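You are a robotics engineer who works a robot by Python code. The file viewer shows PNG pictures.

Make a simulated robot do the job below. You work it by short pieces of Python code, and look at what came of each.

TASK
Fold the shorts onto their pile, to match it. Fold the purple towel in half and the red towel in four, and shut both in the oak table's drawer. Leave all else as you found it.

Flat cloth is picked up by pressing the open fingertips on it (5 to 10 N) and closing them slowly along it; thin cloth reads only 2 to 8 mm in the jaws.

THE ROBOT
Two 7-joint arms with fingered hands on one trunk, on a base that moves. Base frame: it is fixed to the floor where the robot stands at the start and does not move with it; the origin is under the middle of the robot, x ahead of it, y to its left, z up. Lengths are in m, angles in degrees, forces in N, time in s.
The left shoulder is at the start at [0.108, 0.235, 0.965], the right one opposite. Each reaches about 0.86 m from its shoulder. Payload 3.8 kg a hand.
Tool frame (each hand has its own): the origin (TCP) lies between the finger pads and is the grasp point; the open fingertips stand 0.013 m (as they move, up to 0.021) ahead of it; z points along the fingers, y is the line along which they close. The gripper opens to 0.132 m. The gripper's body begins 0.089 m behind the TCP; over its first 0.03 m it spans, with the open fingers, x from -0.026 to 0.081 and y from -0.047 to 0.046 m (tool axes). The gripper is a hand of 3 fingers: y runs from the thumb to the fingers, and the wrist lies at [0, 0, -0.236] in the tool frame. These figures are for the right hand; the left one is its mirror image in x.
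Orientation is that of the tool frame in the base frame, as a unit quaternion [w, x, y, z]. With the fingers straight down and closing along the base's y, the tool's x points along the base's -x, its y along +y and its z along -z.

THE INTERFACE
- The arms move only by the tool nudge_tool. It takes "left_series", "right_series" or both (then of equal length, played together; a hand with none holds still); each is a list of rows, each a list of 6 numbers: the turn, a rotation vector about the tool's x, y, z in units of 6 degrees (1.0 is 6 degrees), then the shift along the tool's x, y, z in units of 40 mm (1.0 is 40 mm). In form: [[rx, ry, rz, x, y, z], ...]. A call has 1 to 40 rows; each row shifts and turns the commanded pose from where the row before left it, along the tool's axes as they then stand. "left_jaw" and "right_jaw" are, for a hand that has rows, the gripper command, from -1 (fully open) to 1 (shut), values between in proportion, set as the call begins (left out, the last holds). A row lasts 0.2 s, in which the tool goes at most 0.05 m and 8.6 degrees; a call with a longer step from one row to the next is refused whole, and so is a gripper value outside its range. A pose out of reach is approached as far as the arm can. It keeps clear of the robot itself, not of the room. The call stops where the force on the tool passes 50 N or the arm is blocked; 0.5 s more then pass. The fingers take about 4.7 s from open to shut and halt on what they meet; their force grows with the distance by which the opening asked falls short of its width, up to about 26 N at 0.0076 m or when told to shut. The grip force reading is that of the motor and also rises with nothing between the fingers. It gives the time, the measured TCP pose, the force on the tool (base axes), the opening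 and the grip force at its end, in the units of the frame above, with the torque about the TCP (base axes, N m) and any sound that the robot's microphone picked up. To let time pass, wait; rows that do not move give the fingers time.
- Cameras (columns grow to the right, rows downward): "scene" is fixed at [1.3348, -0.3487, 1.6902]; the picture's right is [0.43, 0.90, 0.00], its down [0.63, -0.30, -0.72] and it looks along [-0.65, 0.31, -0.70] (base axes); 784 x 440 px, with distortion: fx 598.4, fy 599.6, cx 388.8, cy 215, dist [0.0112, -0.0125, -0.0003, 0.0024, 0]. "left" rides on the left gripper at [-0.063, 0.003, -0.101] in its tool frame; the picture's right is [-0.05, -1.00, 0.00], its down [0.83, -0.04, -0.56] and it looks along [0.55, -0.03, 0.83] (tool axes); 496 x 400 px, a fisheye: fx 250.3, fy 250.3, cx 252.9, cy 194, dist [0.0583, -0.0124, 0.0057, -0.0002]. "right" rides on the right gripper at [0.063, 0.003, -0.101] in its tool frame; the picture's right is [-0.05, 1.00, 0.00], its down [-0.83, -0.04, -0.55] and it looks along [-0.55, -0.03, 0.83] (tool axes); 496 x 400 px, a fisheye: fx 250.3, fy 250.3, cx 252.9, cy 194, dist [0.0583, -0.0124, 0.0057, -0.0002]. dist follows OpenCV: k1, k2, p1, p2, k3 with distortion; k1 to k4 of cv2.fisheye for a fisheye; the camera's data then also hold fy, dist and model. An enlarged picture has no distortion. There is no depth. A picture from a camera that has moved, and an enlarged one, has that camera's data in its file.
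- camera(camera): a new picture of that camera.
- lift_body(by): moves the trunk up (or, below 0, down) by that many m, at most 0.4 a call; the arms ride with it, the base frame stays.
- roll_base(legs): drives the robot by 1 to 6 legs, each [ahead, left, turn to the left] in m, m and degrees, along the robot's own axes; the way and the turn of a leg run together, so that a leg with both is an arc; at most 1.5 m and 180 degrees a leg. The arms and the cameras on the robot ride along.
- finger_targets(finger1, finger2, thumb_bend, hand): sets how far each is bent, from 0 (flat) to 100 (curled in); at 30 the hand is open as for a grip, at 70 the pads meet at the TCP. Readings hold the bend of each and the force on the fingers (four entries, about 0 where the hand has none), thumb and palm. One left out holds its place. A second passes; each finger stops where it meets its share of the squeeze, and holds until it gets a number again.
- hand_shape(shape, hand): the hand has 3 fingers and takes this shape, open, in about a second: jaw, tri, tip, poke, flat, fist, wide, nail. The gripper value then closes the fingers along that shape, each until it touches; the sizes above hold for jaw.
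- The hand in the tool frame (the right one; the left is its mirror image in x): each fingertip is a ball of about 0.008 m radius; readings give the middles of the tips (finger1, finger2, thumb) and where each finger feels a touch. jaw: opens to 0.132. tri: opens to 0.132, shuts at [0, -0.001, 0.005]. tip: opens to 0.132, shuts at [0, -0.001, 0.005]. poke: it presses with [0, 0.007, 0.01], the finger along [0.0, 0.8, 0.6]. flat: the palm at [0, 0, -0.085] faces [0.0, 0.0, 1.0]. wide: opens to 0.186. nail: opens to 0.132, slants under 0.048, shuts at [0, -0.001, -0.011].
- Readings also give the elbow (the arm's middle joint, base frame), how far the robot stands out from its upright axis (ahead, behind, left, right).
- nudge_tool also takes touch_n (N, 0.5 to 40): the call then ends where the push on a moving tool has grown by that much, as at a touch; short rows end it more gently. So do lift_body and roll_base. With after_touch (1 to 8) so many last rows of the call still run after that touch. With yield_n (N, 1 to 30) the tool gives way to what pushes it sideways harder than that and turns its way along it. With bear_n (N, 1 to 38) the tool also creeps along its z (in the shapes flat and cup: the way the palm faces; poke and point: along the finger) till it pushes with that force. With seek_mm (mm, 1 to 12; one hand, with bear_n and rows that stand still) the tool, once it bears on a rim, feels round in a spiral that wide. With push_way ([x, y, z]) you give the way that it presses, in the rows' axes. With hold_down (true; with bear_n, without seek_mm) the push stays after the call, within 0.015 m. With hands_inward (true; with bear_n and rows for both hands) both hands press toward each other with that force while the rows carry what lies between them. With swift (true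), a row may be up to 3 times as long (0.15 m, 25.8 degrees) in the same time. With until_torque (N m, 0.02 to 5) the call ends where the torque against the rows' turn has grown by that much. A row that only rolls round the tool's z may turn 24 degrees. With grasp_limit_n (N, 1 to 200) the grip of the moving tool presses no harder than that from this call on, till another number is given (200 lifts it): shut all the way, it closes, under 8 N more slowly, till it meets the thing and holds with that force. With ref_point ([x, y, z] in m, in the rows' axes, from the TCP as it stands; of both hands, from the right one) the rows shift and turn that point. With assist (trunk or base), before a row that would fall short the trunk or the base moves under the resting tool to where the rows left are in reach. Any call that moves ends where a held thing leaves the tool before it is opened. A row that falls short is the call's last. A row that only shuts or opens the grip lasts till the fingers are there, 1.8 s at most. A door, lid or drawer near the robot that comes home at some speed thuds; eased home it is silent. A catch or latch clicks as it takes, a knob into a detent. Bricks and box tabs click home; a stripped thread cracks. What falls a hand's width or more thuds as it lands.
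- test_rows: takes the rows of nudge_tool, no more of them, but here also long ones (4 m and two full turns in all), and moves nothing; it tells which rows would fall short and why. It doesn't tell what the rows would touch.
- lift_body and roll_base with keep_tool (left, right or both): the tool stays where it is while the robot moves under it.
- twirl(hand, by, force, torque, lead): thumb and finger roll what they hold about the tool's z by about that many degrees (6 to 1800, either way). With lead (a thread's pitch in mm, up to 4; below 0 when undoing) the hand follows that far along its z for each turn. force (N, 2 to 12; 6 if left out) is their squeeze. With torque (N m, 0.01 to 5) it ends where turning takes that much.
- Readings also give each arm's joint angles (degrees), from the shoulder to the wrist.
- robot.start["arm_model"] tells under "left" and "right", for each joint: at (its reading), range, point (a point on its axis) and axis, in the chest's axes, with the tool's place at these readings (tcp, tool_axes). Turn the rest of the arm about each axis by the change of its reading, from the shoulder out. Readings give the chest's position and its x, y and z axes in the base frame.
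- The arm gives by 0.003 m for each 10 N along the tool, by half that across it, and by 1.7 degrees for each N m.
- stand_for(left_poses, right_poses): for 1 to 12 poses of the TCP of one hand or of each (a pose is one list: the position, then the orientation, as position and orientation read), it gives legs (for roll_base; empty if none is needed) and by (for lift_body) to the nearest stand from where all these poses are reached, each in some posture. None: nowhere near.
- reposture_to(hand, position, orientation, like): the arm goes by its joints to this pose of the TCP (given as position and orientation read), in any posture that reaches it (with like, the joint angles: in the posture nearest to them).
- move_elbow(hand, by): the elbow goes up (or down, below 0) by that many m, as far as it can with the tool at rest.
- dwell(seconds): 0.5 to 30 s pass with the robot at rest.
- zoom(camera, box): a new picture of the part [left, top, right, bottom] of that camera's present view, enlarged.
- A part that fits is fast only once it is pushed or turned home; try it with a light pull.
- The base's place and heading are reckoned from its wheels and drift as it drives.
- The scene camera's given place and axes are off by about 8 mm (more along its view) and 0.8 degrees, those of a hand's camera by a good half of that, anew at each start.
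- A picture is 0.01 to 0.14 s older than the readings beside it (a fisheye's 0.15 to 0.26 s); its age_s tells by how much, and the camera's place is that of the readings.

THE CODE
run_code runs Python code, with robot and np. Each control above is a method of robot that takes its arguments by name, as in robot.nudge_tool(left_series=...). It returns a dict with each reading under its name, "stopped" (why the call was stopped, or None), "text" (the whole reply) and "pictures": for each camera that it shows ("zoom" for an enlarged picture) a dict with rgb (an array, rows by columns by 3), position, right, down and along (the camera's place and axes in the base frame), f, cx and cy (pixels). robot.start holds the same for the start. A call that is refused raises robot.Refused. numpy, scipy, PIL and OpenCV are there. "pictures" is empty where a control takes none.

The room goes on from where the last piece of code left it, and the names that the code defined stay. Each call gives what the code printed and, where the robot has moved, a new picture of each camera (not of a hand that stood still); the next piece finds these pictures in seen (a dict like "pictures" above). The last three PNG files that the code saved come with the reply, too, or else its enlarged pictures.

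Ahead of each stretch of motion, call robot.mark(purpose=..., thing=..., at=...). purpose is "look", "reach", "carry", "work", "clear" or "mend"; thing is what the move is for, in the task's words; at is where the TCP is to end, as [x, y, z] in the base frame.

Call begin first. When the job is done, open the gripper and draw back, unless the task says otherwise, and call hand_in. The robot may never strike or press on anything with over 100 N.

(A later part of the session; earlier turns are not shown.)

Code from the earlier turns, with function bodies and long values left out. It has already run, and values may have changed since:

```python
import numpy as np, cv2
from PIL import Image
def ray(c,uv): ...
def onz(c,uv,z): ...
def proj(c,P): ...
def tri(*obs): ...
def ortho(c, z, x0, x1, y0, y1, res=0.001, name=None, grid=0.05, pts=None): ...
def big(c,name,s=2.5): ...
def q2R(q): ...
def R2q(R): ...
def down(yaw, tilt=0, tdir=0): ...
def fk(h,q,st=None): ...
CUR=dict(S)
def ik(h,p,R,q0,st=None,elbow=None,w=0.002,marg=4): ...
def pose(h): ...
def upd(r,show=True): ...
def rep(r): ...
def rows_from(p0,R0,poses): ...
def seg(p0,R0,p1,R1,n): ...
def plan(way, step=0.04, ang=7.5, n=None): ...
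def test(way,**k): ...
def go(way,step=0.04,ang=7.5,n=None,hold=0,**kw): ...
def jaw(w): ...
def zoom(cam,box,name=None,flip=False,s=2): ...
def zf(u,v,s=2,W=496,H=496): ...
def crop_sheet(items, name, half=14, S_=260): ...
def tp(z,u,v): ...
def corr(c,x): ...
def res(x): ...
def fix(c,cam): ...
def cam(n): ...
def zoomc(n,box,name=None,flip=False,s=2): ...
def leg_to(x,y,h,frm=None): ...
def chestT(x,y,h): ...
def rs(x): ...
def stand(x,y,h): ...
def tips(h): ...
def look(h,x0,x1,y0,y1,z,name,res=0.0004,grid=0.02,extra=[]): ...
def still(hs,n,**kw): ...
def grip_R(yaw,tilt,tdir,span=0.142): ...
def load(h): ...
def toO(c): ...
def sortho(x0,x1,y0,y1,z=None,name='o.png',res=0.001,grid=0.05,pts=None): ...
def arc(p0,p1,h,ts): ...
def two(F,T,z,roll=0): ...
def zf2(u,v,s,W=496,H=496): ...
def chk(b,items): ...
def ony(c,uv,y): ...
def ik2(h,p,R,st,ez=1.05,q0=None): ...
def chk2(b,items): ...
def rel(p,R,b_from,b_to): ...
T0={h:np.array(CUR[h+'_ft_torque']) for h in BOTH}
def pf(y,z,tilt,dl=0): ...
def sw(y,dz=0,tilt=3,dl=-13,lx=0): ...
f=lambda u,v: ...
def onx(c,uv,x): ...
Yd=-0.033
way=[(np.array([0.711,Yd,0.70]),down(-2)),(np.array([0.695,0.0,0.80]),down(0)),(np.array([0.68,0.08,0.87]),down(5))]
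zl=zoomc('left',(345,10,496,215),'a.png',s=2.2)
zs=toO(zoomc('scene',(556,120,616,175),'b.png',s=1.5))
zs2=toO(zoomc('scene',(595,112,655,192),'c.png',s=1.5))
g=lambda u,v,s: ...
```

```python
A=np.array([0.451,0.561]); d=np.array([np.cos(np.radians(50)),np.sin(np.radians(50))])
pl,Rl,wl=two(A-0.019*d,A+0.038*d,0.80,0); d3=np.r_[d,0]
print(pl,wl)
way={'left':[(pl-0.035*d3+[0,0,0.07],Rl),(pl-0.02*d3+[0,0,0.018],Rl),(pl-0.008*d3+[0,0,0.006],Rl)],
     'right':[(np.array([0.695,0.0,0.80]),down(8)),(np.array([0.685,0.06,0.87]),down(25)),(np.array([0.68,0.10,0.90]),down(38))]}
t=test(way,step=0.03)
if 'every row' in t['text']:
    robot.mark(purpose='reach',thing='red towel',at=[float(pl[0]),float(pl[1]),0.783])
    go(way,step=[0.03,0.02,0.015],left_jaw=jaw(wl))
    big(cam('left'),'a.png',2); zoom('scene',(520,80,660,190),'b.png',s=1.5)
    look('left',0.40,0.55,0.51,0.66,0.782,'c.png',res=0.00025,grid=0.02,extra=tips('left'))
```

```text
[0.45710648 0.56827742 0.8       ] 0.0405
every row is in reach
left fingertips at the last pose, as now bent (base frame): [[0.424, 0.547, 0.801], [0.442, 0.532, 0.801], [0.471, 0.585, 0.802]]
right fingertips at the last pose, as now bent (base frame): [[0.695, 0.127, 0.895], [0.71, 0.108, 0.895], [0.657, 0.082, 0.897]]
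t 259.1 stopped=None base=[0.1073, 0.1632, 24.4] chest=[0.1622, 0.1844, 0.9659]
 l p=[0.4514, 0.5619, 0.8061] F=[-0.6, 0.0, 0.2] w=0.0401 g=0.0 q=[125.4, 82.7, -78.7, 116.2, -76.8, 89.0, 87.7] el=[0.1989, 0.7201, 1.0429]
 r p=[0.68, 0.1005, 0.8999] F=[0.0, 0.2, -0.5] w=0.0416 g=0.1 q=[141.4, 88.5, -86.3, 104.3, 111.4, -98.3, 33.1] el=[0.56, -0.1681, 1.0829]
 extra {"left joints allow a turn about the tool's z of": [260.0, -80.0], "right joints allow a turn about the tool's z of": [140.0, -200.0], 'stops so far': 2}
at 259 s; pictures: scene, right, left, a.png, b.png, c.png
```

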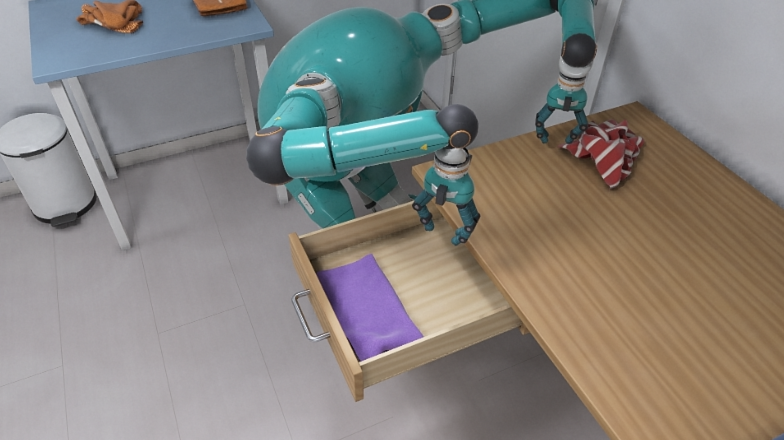

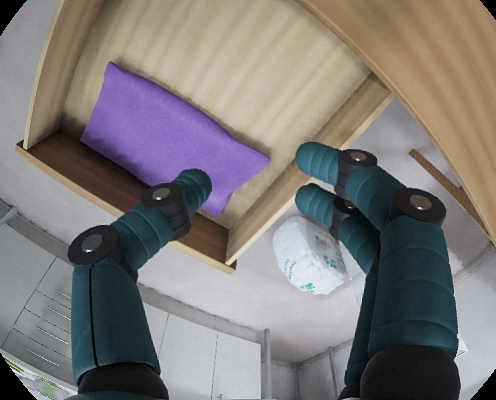

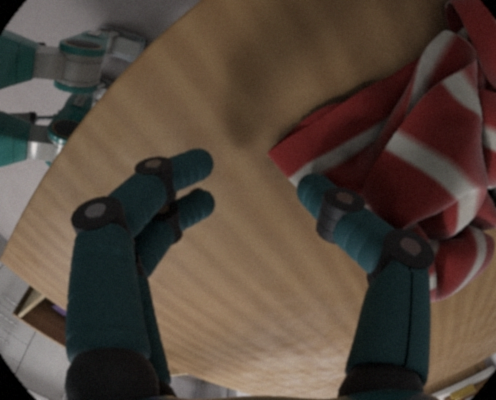

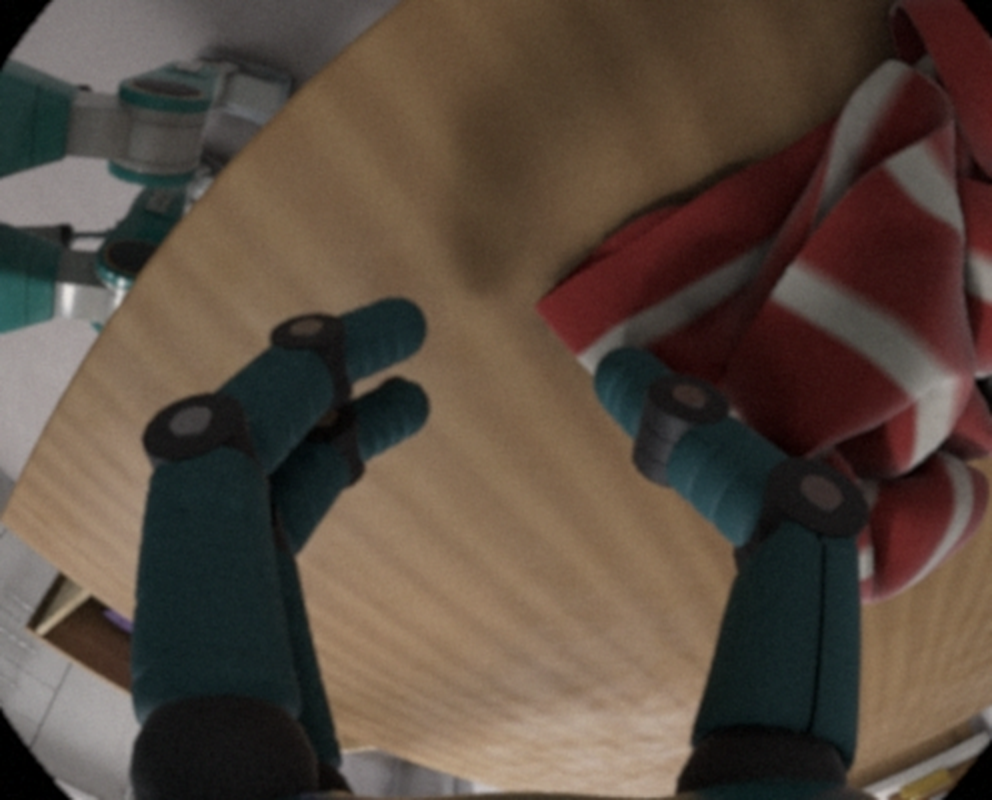

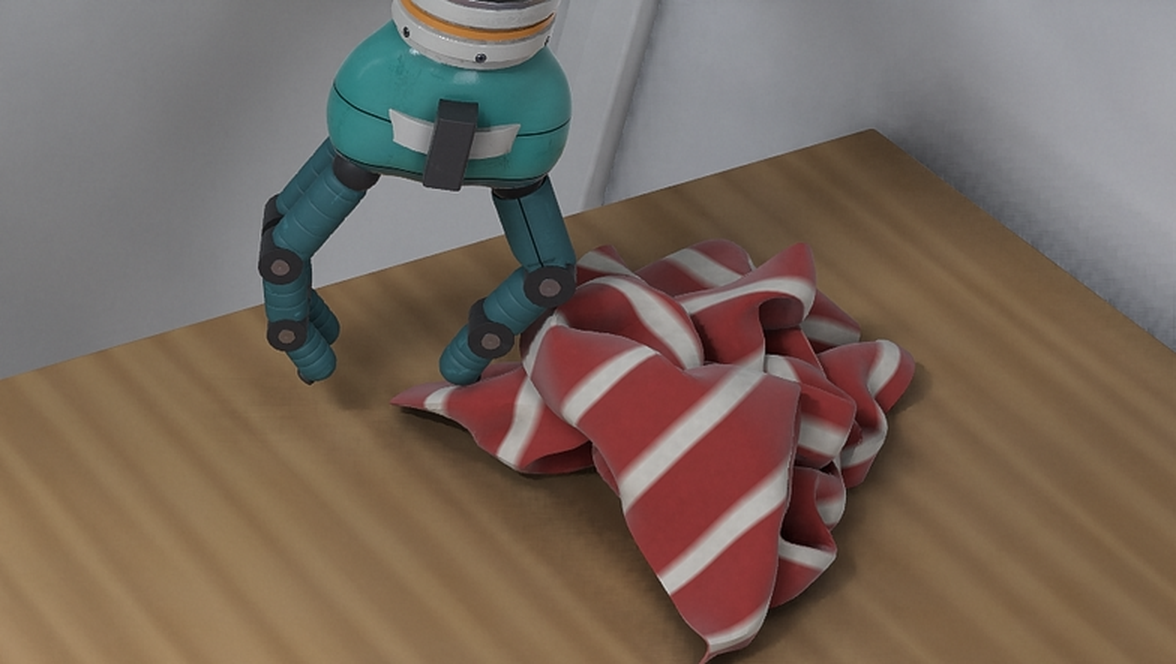

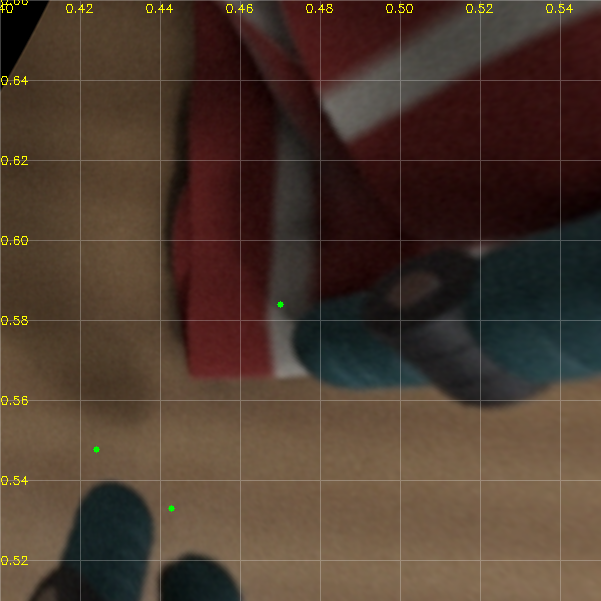

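```python
z=zoom('left',(255,70,385,200))
im=np.clip(z['rgb'].astype(float)*2.0,0,255).astype(np.uint8); Image.fromarray(im).resize((992,992),Image.LANCZOS).save('a.png')
z=zoom('scene',(555,130,605,165))
im=np.clip(z['rgb'].astype(float)*1.5,0,255).astype(np.uint8); Image.fromarray(im).resize((1176,660),Image.LANCZOS).save('b.png')
```

```text
at 259 s; pictures: a.png, b.png
```

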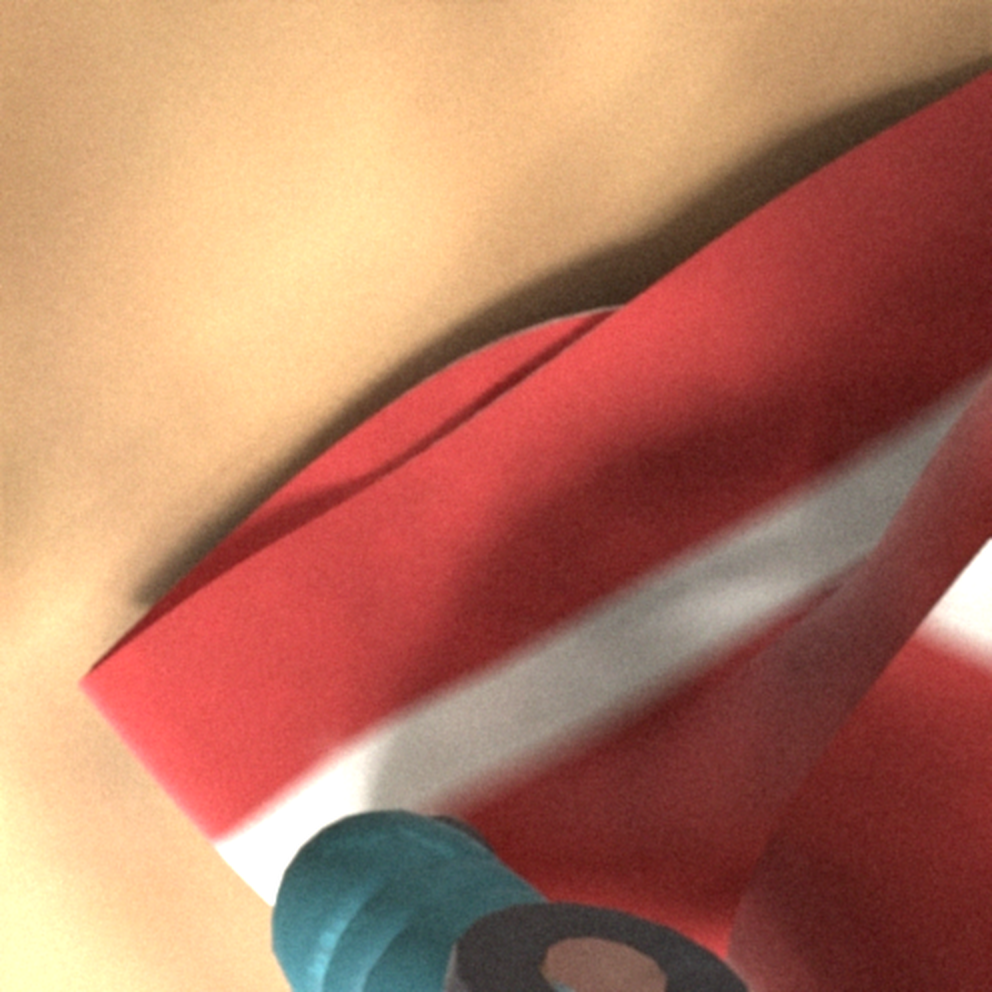

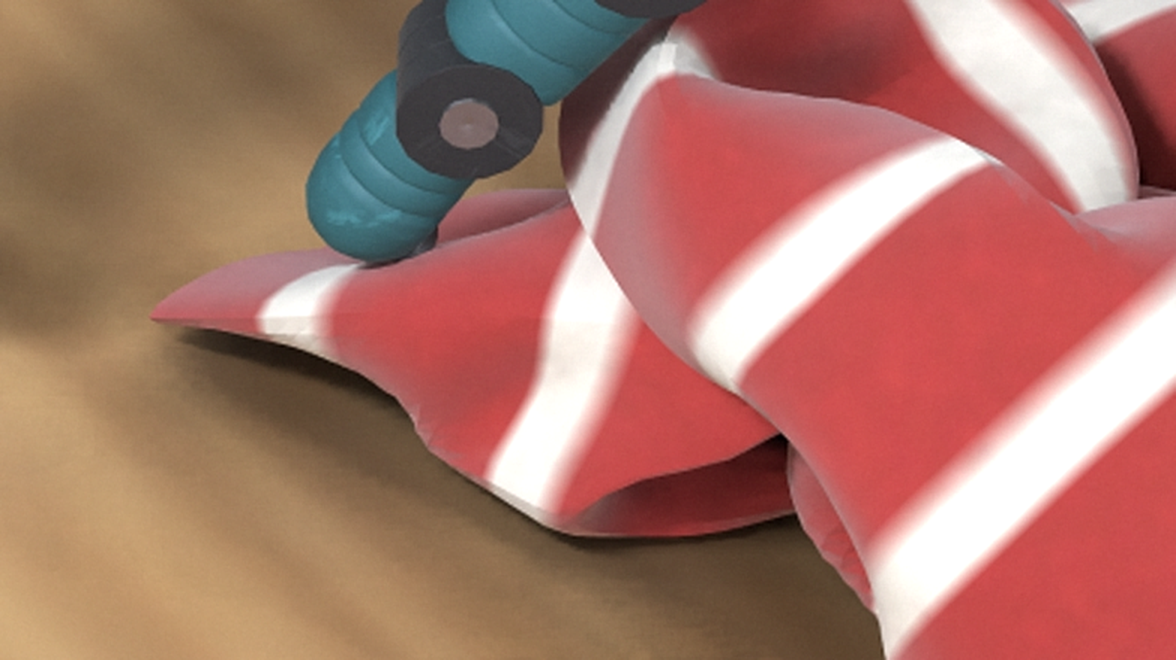

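```python
zb=toO(zoomc('scene',(592,160,642,195)))
im=np.clip(zb['rgb'].astype(float)*1.5,0,255).astype(np.uint8); Image.fromarray(im).resize((1176,int(zb['rgb'].shape[0]*1.5)),Image.LANCZOS).save('b.png')
zl2=zoomc('left',(380,200,496,330))
im=np.clip(zl2['rgb'].astype(float)*1.8,0,255).astype(np.uint8); Image.fromarray(im).resize((992,992),Image.LANCZOS).save('a.png')
```

```text
at 259 s; pictures: b.png, a.png
```

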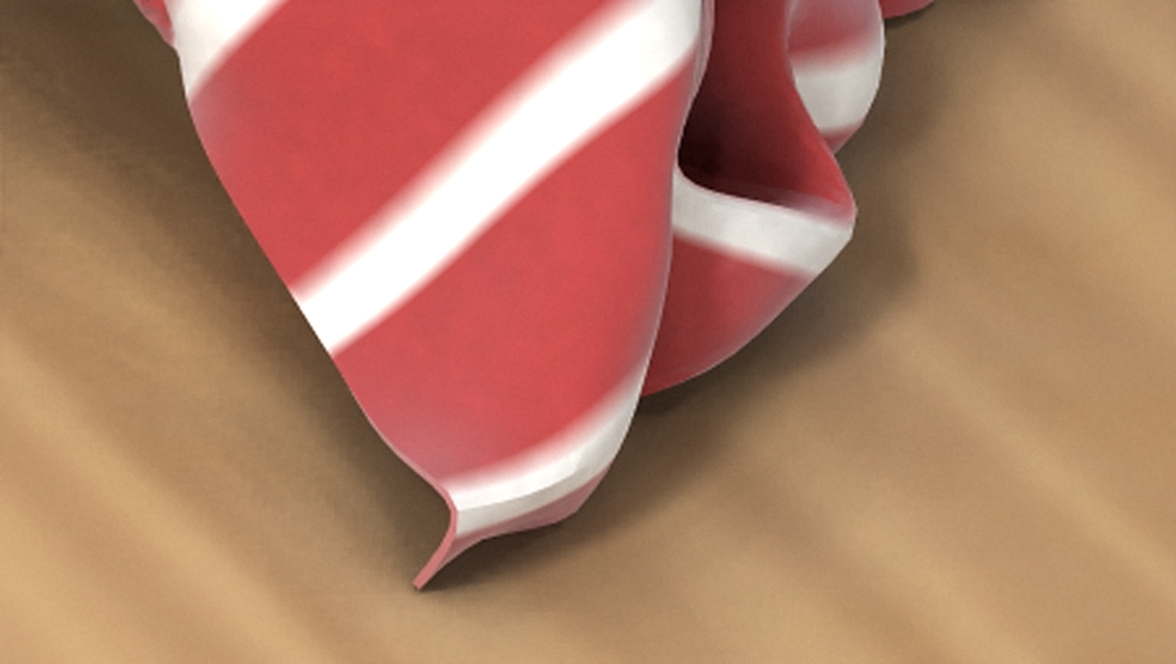

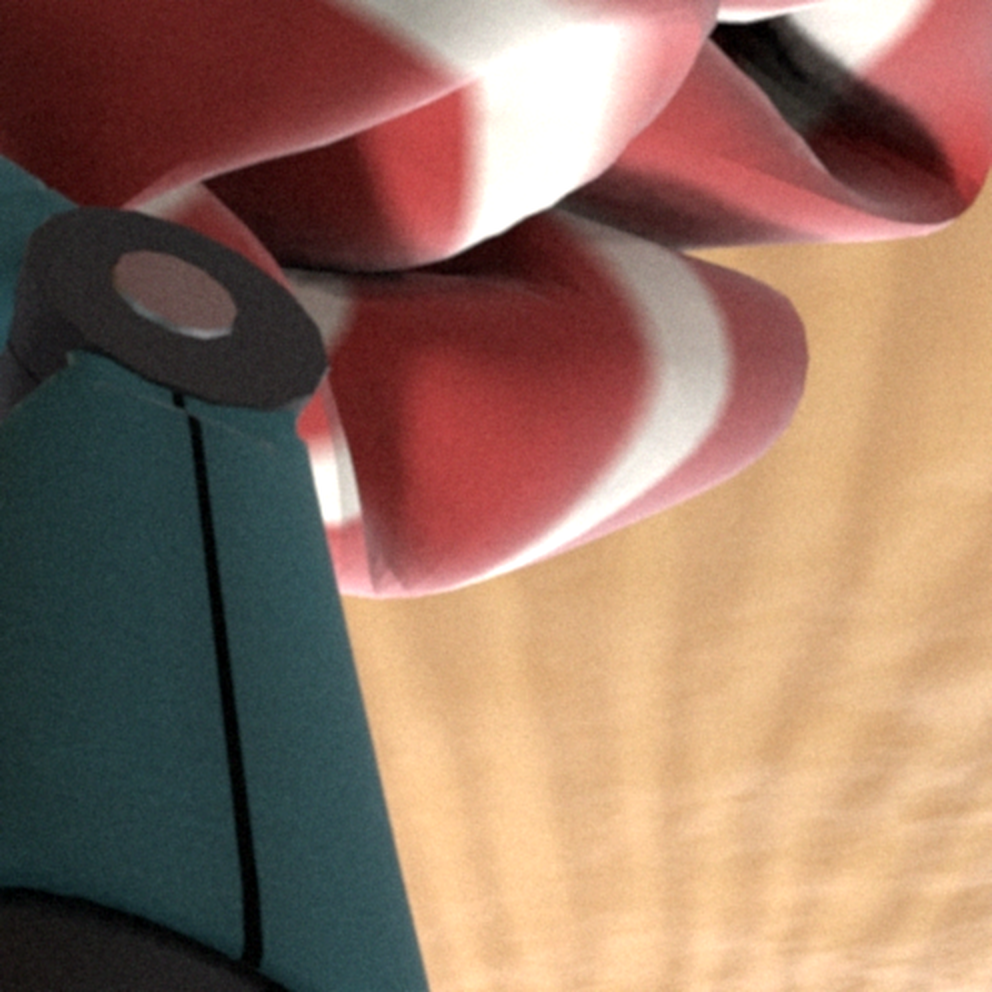

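```python
robot.mark(purpose='reach',thing='red towel',at=[0.622,0.585,0.783])
way={'left':[(np.array([0.455,0.54,0.825]),down(232)),(np.array([0.57,0.535,0.84]),down(248)),(np.array([0.615,0.565,0.835]),down(255))]}
t=test(way,step=0.03)
if 'every row' in t['text']:
    go(way,step=0.028,left_jaw=jaw(0.046))
    zl=zoomc('left',(200,60,400,260))
    im=np.clip(zl['rgb'].astype(float)*1.6,0,255).astype(np.uint8); Image.fromarray(im).resize((992,992),Image.LANCZOS).save('a.png')
    zoom('scene',(560,110,680,200),'b.png',s=1.5)
```

```text
every row is in reach
left fingertips at the last pose, as now bent (base frame): [[0.596, 0.541, 0.83], [0.62, 0.535, 0.831], [0.623, 0.593, 0.831]]
t 261.4 stopped=None base=[0.1073, 0.1632, 24.4] chest=[0.1622, 0.1845, 0.9652]
 l p=[0.6153, 0.5642, 0.8348] F=[0.0, 0.1, 0.1] w=0.0454 g=0.0 q=[130.7, 56.2, -80.9, 72.2, -78.1, 94.5, 96.2] el=[0.3279, 0.645, 1.041]
 r p=[0.6799, 0.1002, 0.8996] F=[-0.1, 0.4, -0.6] w=0.0416 g=0.1 q=[141.5, 88.5, -86.3, 104.4, 111.4, -98.4, 33.2] el=[0.56, -0.1681, 1.0829]
 extra {"left joints allow a turn about the tool's z of": [260.0, -80.0], 'stops so far': 2}
at 261 s; pictures: scene, left, a.png, b.png
```

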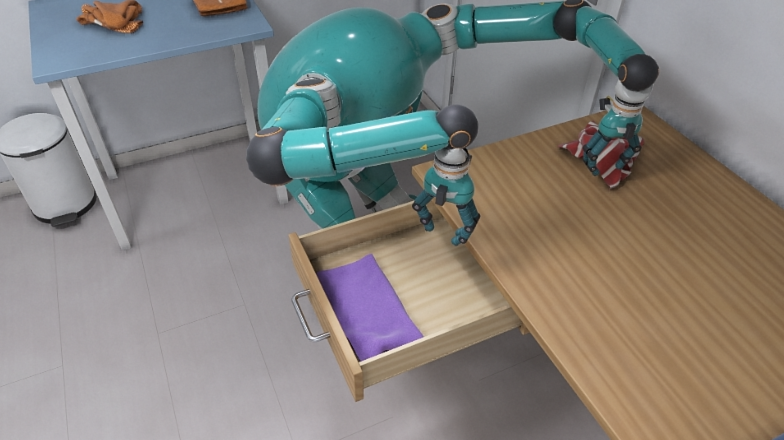

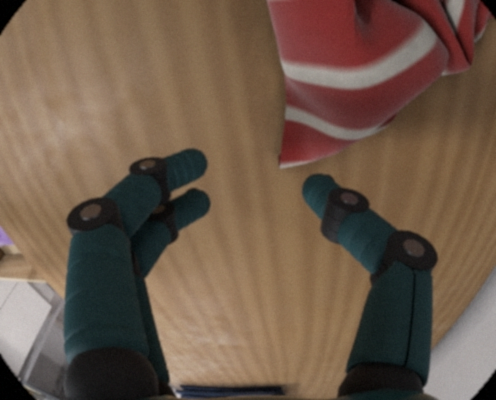

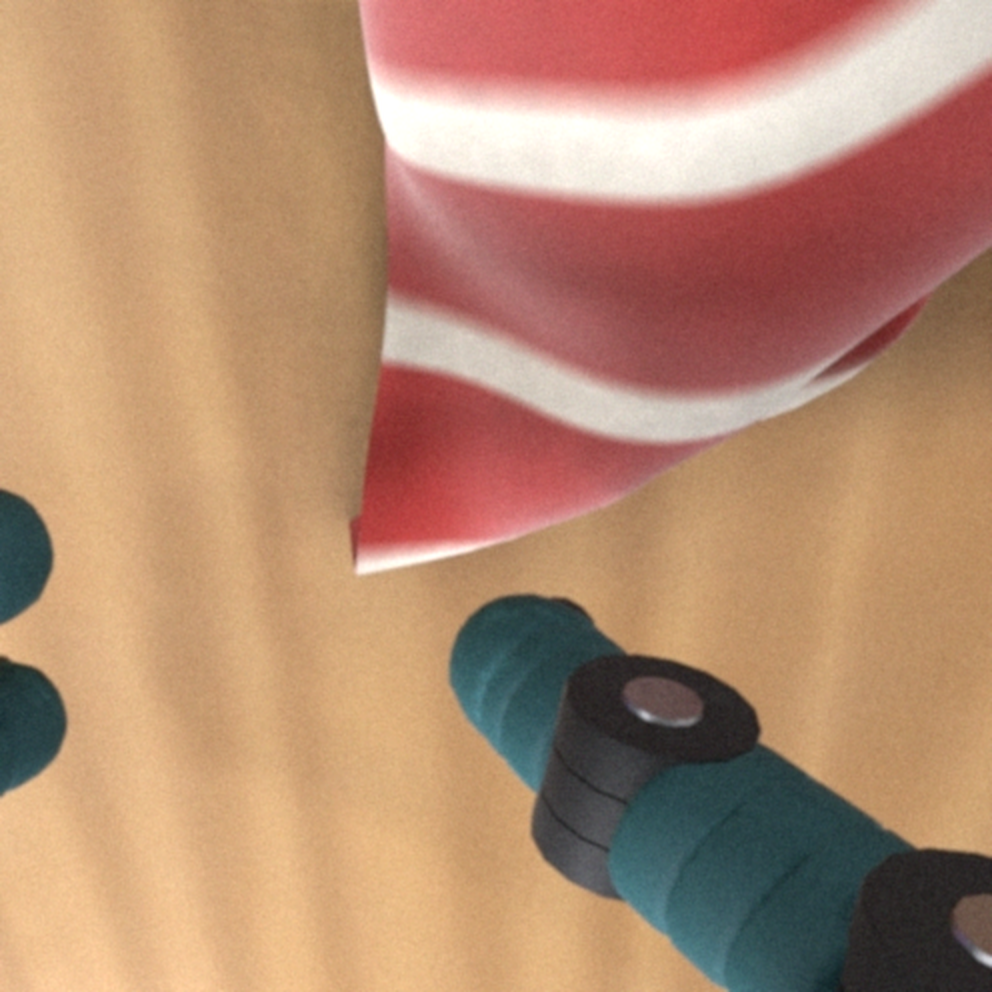

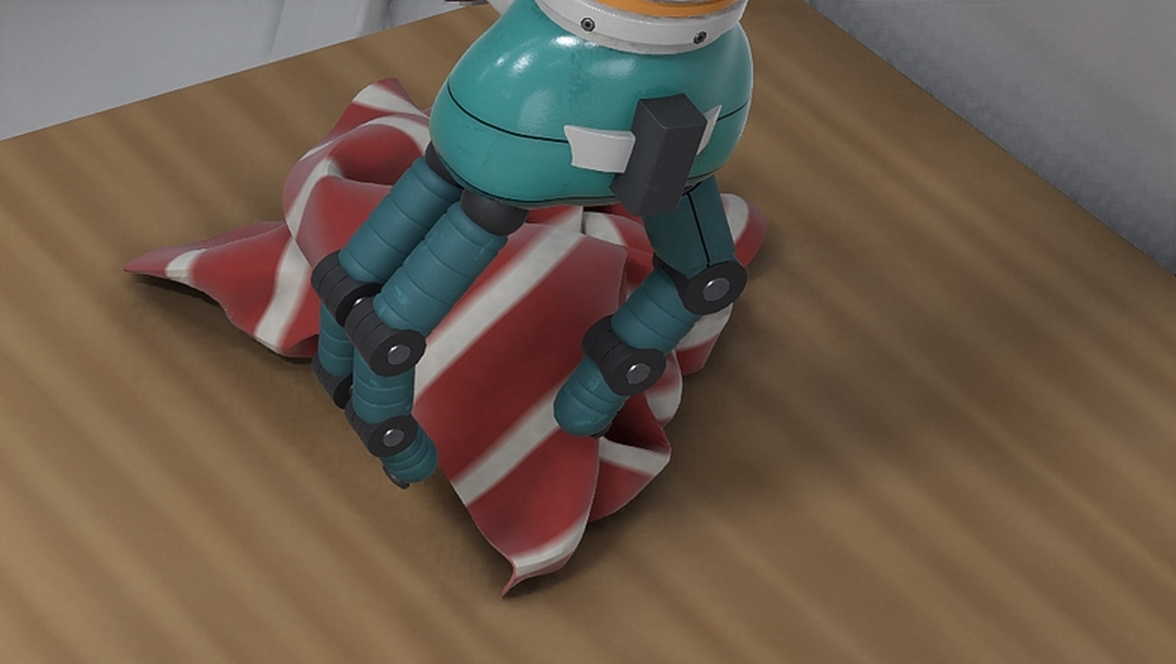

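```python
print('tip',tri((zl,g(350,522,2)),(zb,g(418,587,1.5))))
print('stripe1 edge',tri((zl,g(358,560,2)),(zb,g(444,486,1.5))))
print('stripe2 edge',tri((zl,g(384,330,2)),(zb,g(312,322,1.5))))
print('stripe2 far',tri((zl,g(800,395,2)),(zb,g(700,25,1.5))))
print('stripe1 far',tri((zl,g(490,542,2)),(zb,g(560,440,1.5))))
zz=toO(zoomc('scene',(560,110,680,200)))
for i,uv in ((1,(410,460)),(2,(578,413))):
    p=tips('left')[i]; print(p.round(4),(p-onz(zz,[g(*uv,1.5)],p[2])[0]).round(4))
ortho(zl,0.79,0.55,0.68,0.53,0.68,0.0002,'a.png',0.02,pts=tips('left'));
```

```text
tip (array([0.633 , 0.5725, 0.7739]), [0.002, 0.002])
stripe1 edge (array([0.632 , 0.5727, 0.7894]), [0.0017, 0.0017])
stripe2 edge (array([0.5979, 0.5823, 0.7863]), [0.0019, 0.0019])
stripe2 far (array([0.6043, 0.6262, 0.8216]), [0.0022, 0.0022])
stripe1 far (array([0.6322, 0.5926, 0.7895]), [0.0004, 0.0004])
[0.6189 0.5309 0.8304] [ 0.0034 -0.0053 -0.    ]
[0.6231 0.5954 0.8298] [ 0.0032 -0.0036  0.    ]
at 261 s; pictures: a.png
```

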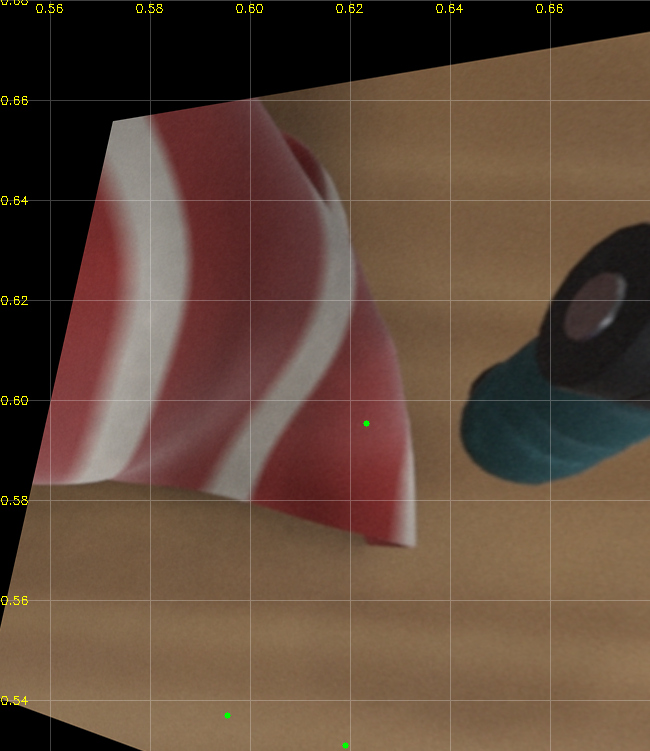

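```python
pl,Rl,wl=two(np.array([0.613,0.546]),np.array([0.617,0.604]),0.79,-0.5)
print(pl,wl)
go({'left':[(pl+[0,0,0.022],Rl),(pl,Rl)]},step=0.012,left_jaw=jaw(wl))
T0['left']=np.array(CUR['left_ft_torque'])
still(['left'],5,bear_n=6)
print(load('left'))
big(cam('left'),'a.png',2); zoom('scene',(570,130,670,200),'b.png',s=1.5)
```

```text
[0.615 0.575 0.79 ] 0.041637767414994475
t 262.7 stopped=None base=[0.1073, 0.1632, 24.4] chest=[0.1623, 0.1846, 0.9652]
 l p=[0.6151, 0.5759, 0.7898] F=[-0.1, -0.1, 0.2] w=0.0416 g=0.2 q=[126.8, 57.0, -82.5, 74.4, -80.7, 89.6, 106.8] el=[0.3251, 0.653, 1.0221]
 r p=[0.6799, 0.1002, 0.8996] F=[-0.1, 0.6, -0.4] w=0.0416 g=0.1 q=[141.4, 88.6, -86.3, 104.4, 111.4, -98.3, 33.2] el=[0.56, -0.1681, 1.0829]
 extra {"left joints allow a turn about the tool's z of": [280.0, -60.0], 'stops so far': 2}
t 264.2 stopped=None base=[0.1073, 0.1632, 24.4] chest=[0.162, 0.1843, 0.9653]
 l p=[0.6149, 0.5754, 0.78] F=[-0.6, 0.4, 3.1] w=0.0424 g=0.1 q=[125.8, 56.9, -82.7, 74.7, -81.3, 88.6, 106.9] el=[0.325, 0.654, 1.0171]
 r p=[0.6797, 0.1001, 0.8997] F=[0.1, 0.5, -0.4] w=0.0416 g=0.0 q=[141.4, 88.6, -86.3, 104.4, 111.4, -98.3, 33.2] el=[0.56, -0.1681, 1.0829]
 extra {'left_mean force': [-0.14, 0.1, 1.06], 'right_mean force': [0.08, 0.47, -0.38], "left joints allow a turn about the tool's z of": [280.0, -60.0], 'stops so far': 2}
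{'F': array([-0.6, -0.4, -3.1]), 'T': array([ 0.04,  0.04, -0.01]), 'y': -0.014, 'tips': [[0.6002, 0.5471, 0.7743], [0.6242, 0.5462, 0.7742], [0.6183, 0.605, 0.7758]]}
at 264 s; pictures: scene, left, a.png, b.png
```

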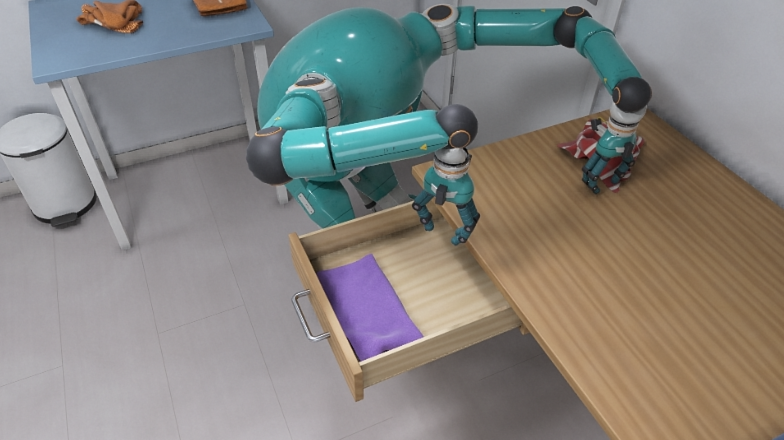

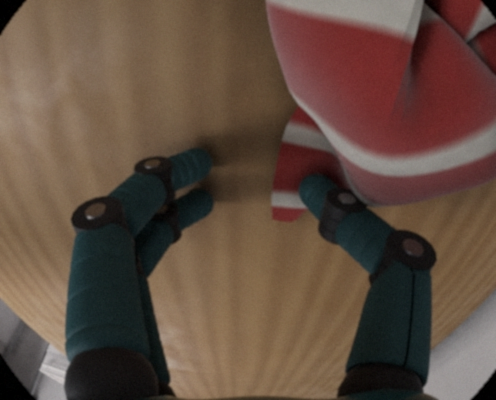

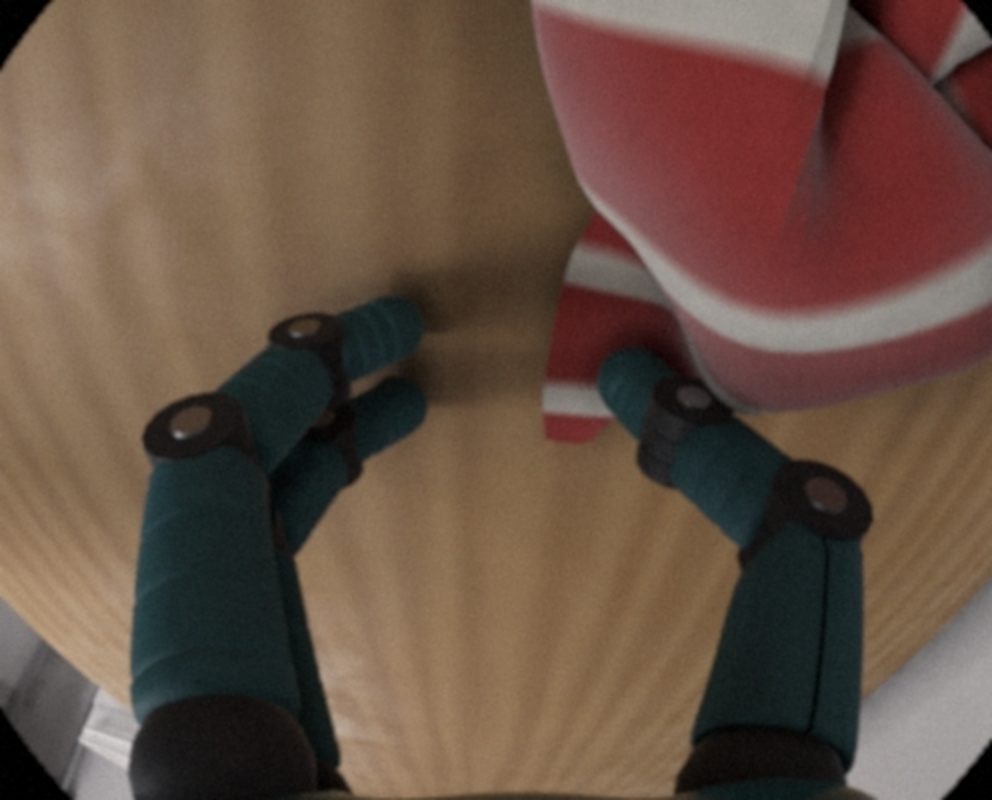

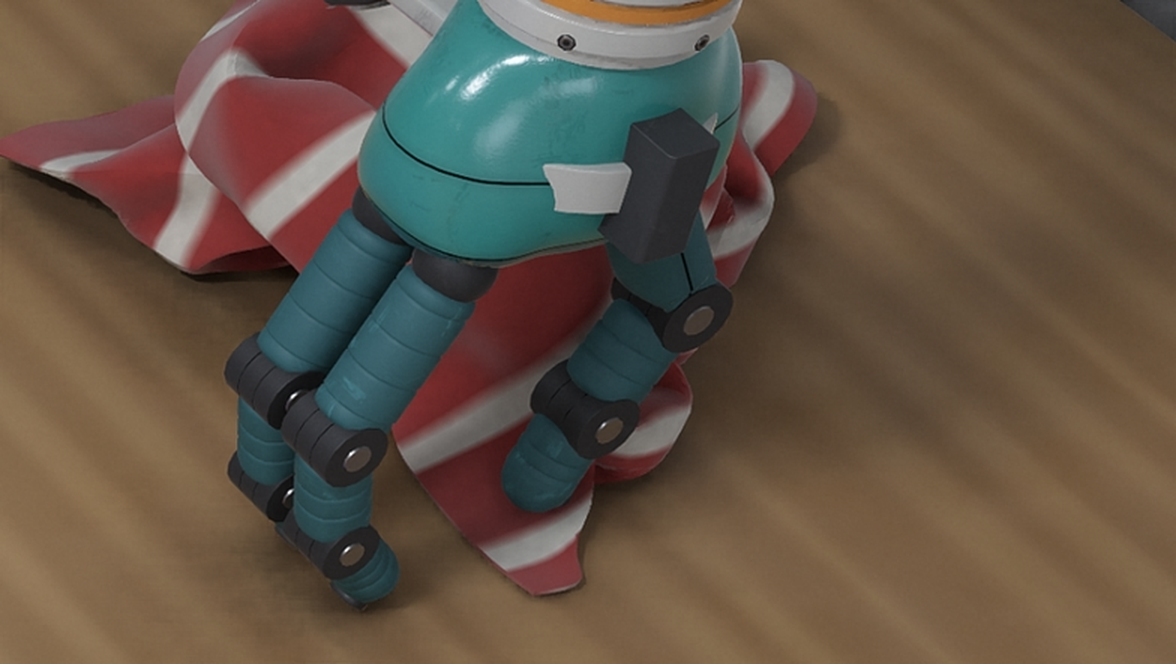

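```python
a=pose('left')[0]; d3=np.array([0.069,0.998,0])
go({'left':[(a+0.0205*d3-[0,0,0.001],Rl)]},n=8,hold=3,bear_n=7,left_jaw=1)
z=zoom('left',(170,100,350,280)); im=np.clip(z['rgb'].astype(float)*1.6,0,255).astype(np.uint8); Image.fromarray(im).resize((800,800),Image.LANCZOS).save('a.png')
zoom('scene',(580,140,660,200),'b.png',s=1.5)
```

```text
t 266.9 stopped=None base=[0.1073, 0.1632, 24.4] chest=[0.1621, 0.1844, 0.9652]
 l p=[0.6168, 0.5968, 0.7794] F=[0.7, -0.2, 3.2] w=0.0 g=26.1 q=[125.4, 57.1, -82.7, 71.0, -81.2, 89.4, 103.4] el=[0.325, 0.6548, 1.0149]
 r p=[0.6798, 0.1, 0.8996] F=[0.0, 0.3, -0.4] w=0.0416 g=0.1 q=[141.4, 88.6, -86.3, 104.4, 111.4, -98.4, 33.2] el=[0.56, -0.1681, 1.0829]
 extra {'left_mean force': [-0.06, 0.08, 6.36], 'right_mean force': [0.09, 0.44, -0.37], "left joints allow a turn about the tool's z of": [270.0, -70.0], 'stops so far': 2}
at 267 s; pictures: scene, left, a.png, b.png
```

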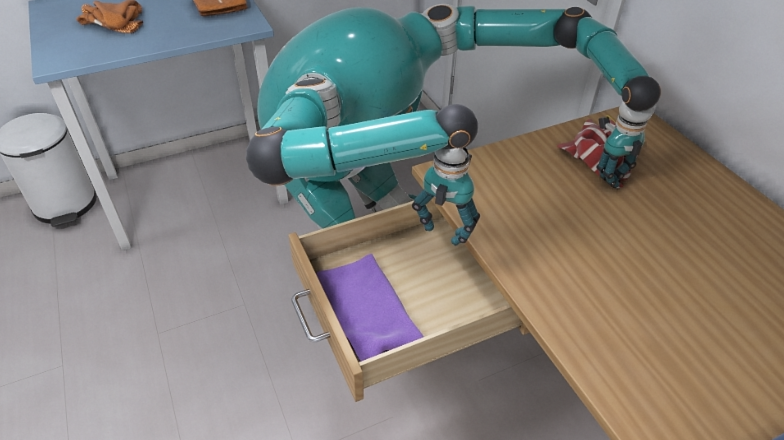

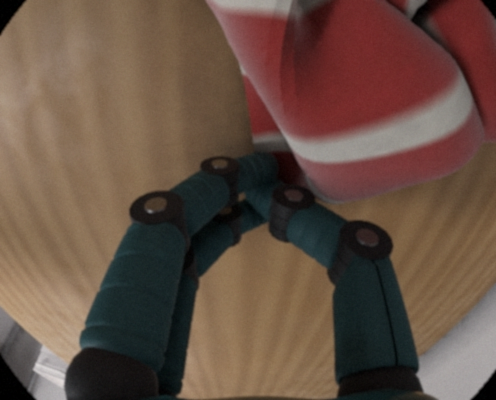

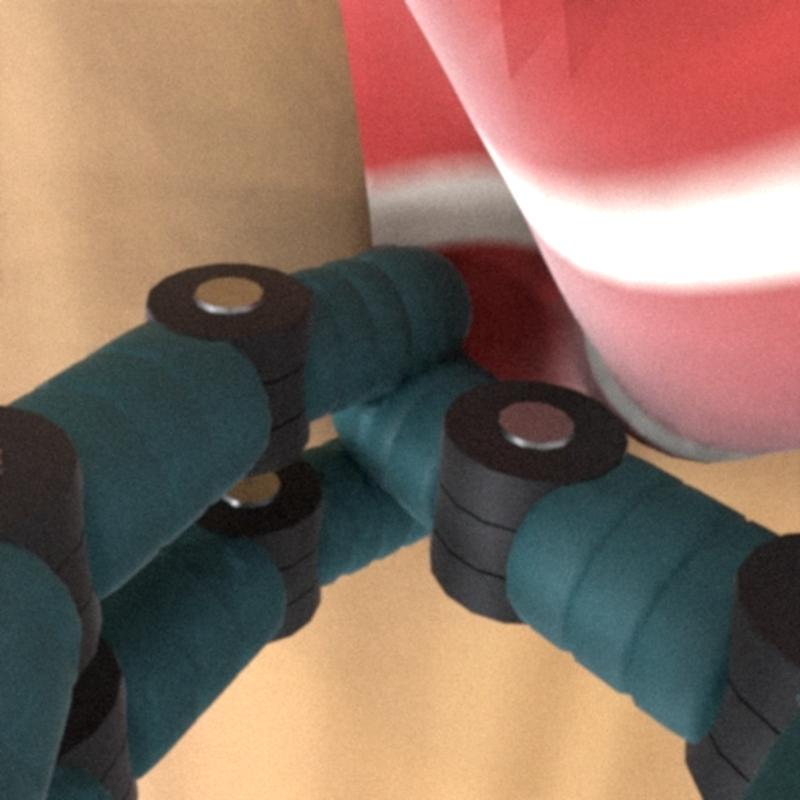

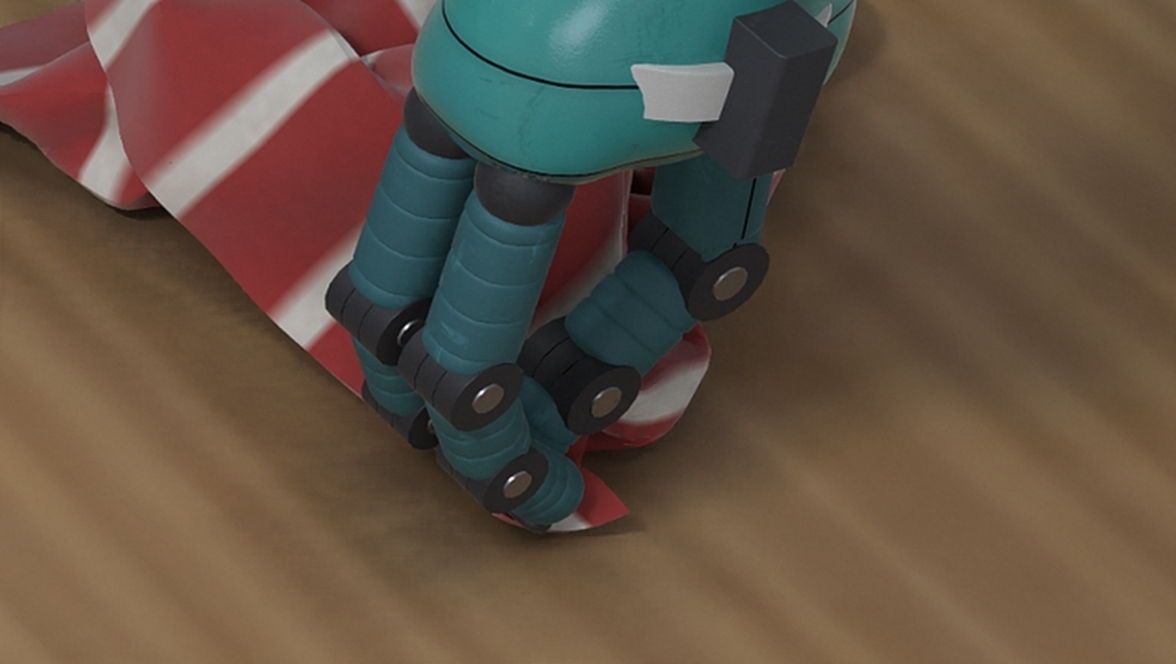

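```python
robot.mark(purpose='mend',thing='red towel',at=[0.61,0.60,0.782])
way={'left':[(np.array([0.617,0.596,0.80]),down(265)),(np.array([0.615,0.59,0.835]),down(235)),(np.array([0.615,0.59,0.84]),down(180))]}
t=test(way,step=0.012)
if 'every row' in t['text']:
    go(way,step=[0.008,0.015,0.02],left_jaw=jaw(0.045))
    zl=zoomc('left',(130,40,370,280))
    im=np.clip(zl['rgb'].astype(float)*1.6,0,255).astype(np.uint8); Image.fromarray(im).resize((992,992),Image.LANCZOS).save('a.png')
    zb=toO(zoomc('scene',(570,130,670,205),'b.png',s=1.5))
    ortho(cam('left'),0.778,0.52,0.70,0.53,0.70,0.00025,'c.png',0.02,pts=tips('left'))
```

```text
every row is in reach
left fingertips at the last pose, as now bent (base frame): [[0.617, 0.602, 0.834], [0.619, 0.578, 0.834], [0.618, 0.59, 0.835]]
t 270.5 stopped=None base=[0.1073, 0.1632, 24.4] chest=[0.1623, 0.1845, 0.9652]
 l p=[0.6147, 0.5899, 0.8377] F=[0.0, -0.1, 0.3] w=0.0445 g=0.0 q=[127.7, 56.7, -75.6, 69.0, -81.8, 98.0, 17.4] el=[0.3259, 0.6499, 1.03]
 r p=[0.6799, 0.1002, 0.8996] F=[0.1, 0.3, -0.4] w=0.0416 g=0.0 q=[141.4, 88.6, -86.3, 104.4, 111.4, -98.3, 33.2] el=[0.56, -0.1681, 1.0829]
 extra {"left joints allow a turn about the tool's z of": [190.0, -150.0], 'stops so far': 2}
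at 271 s; pictures: scene, left, a.png, b.png, c.png
```

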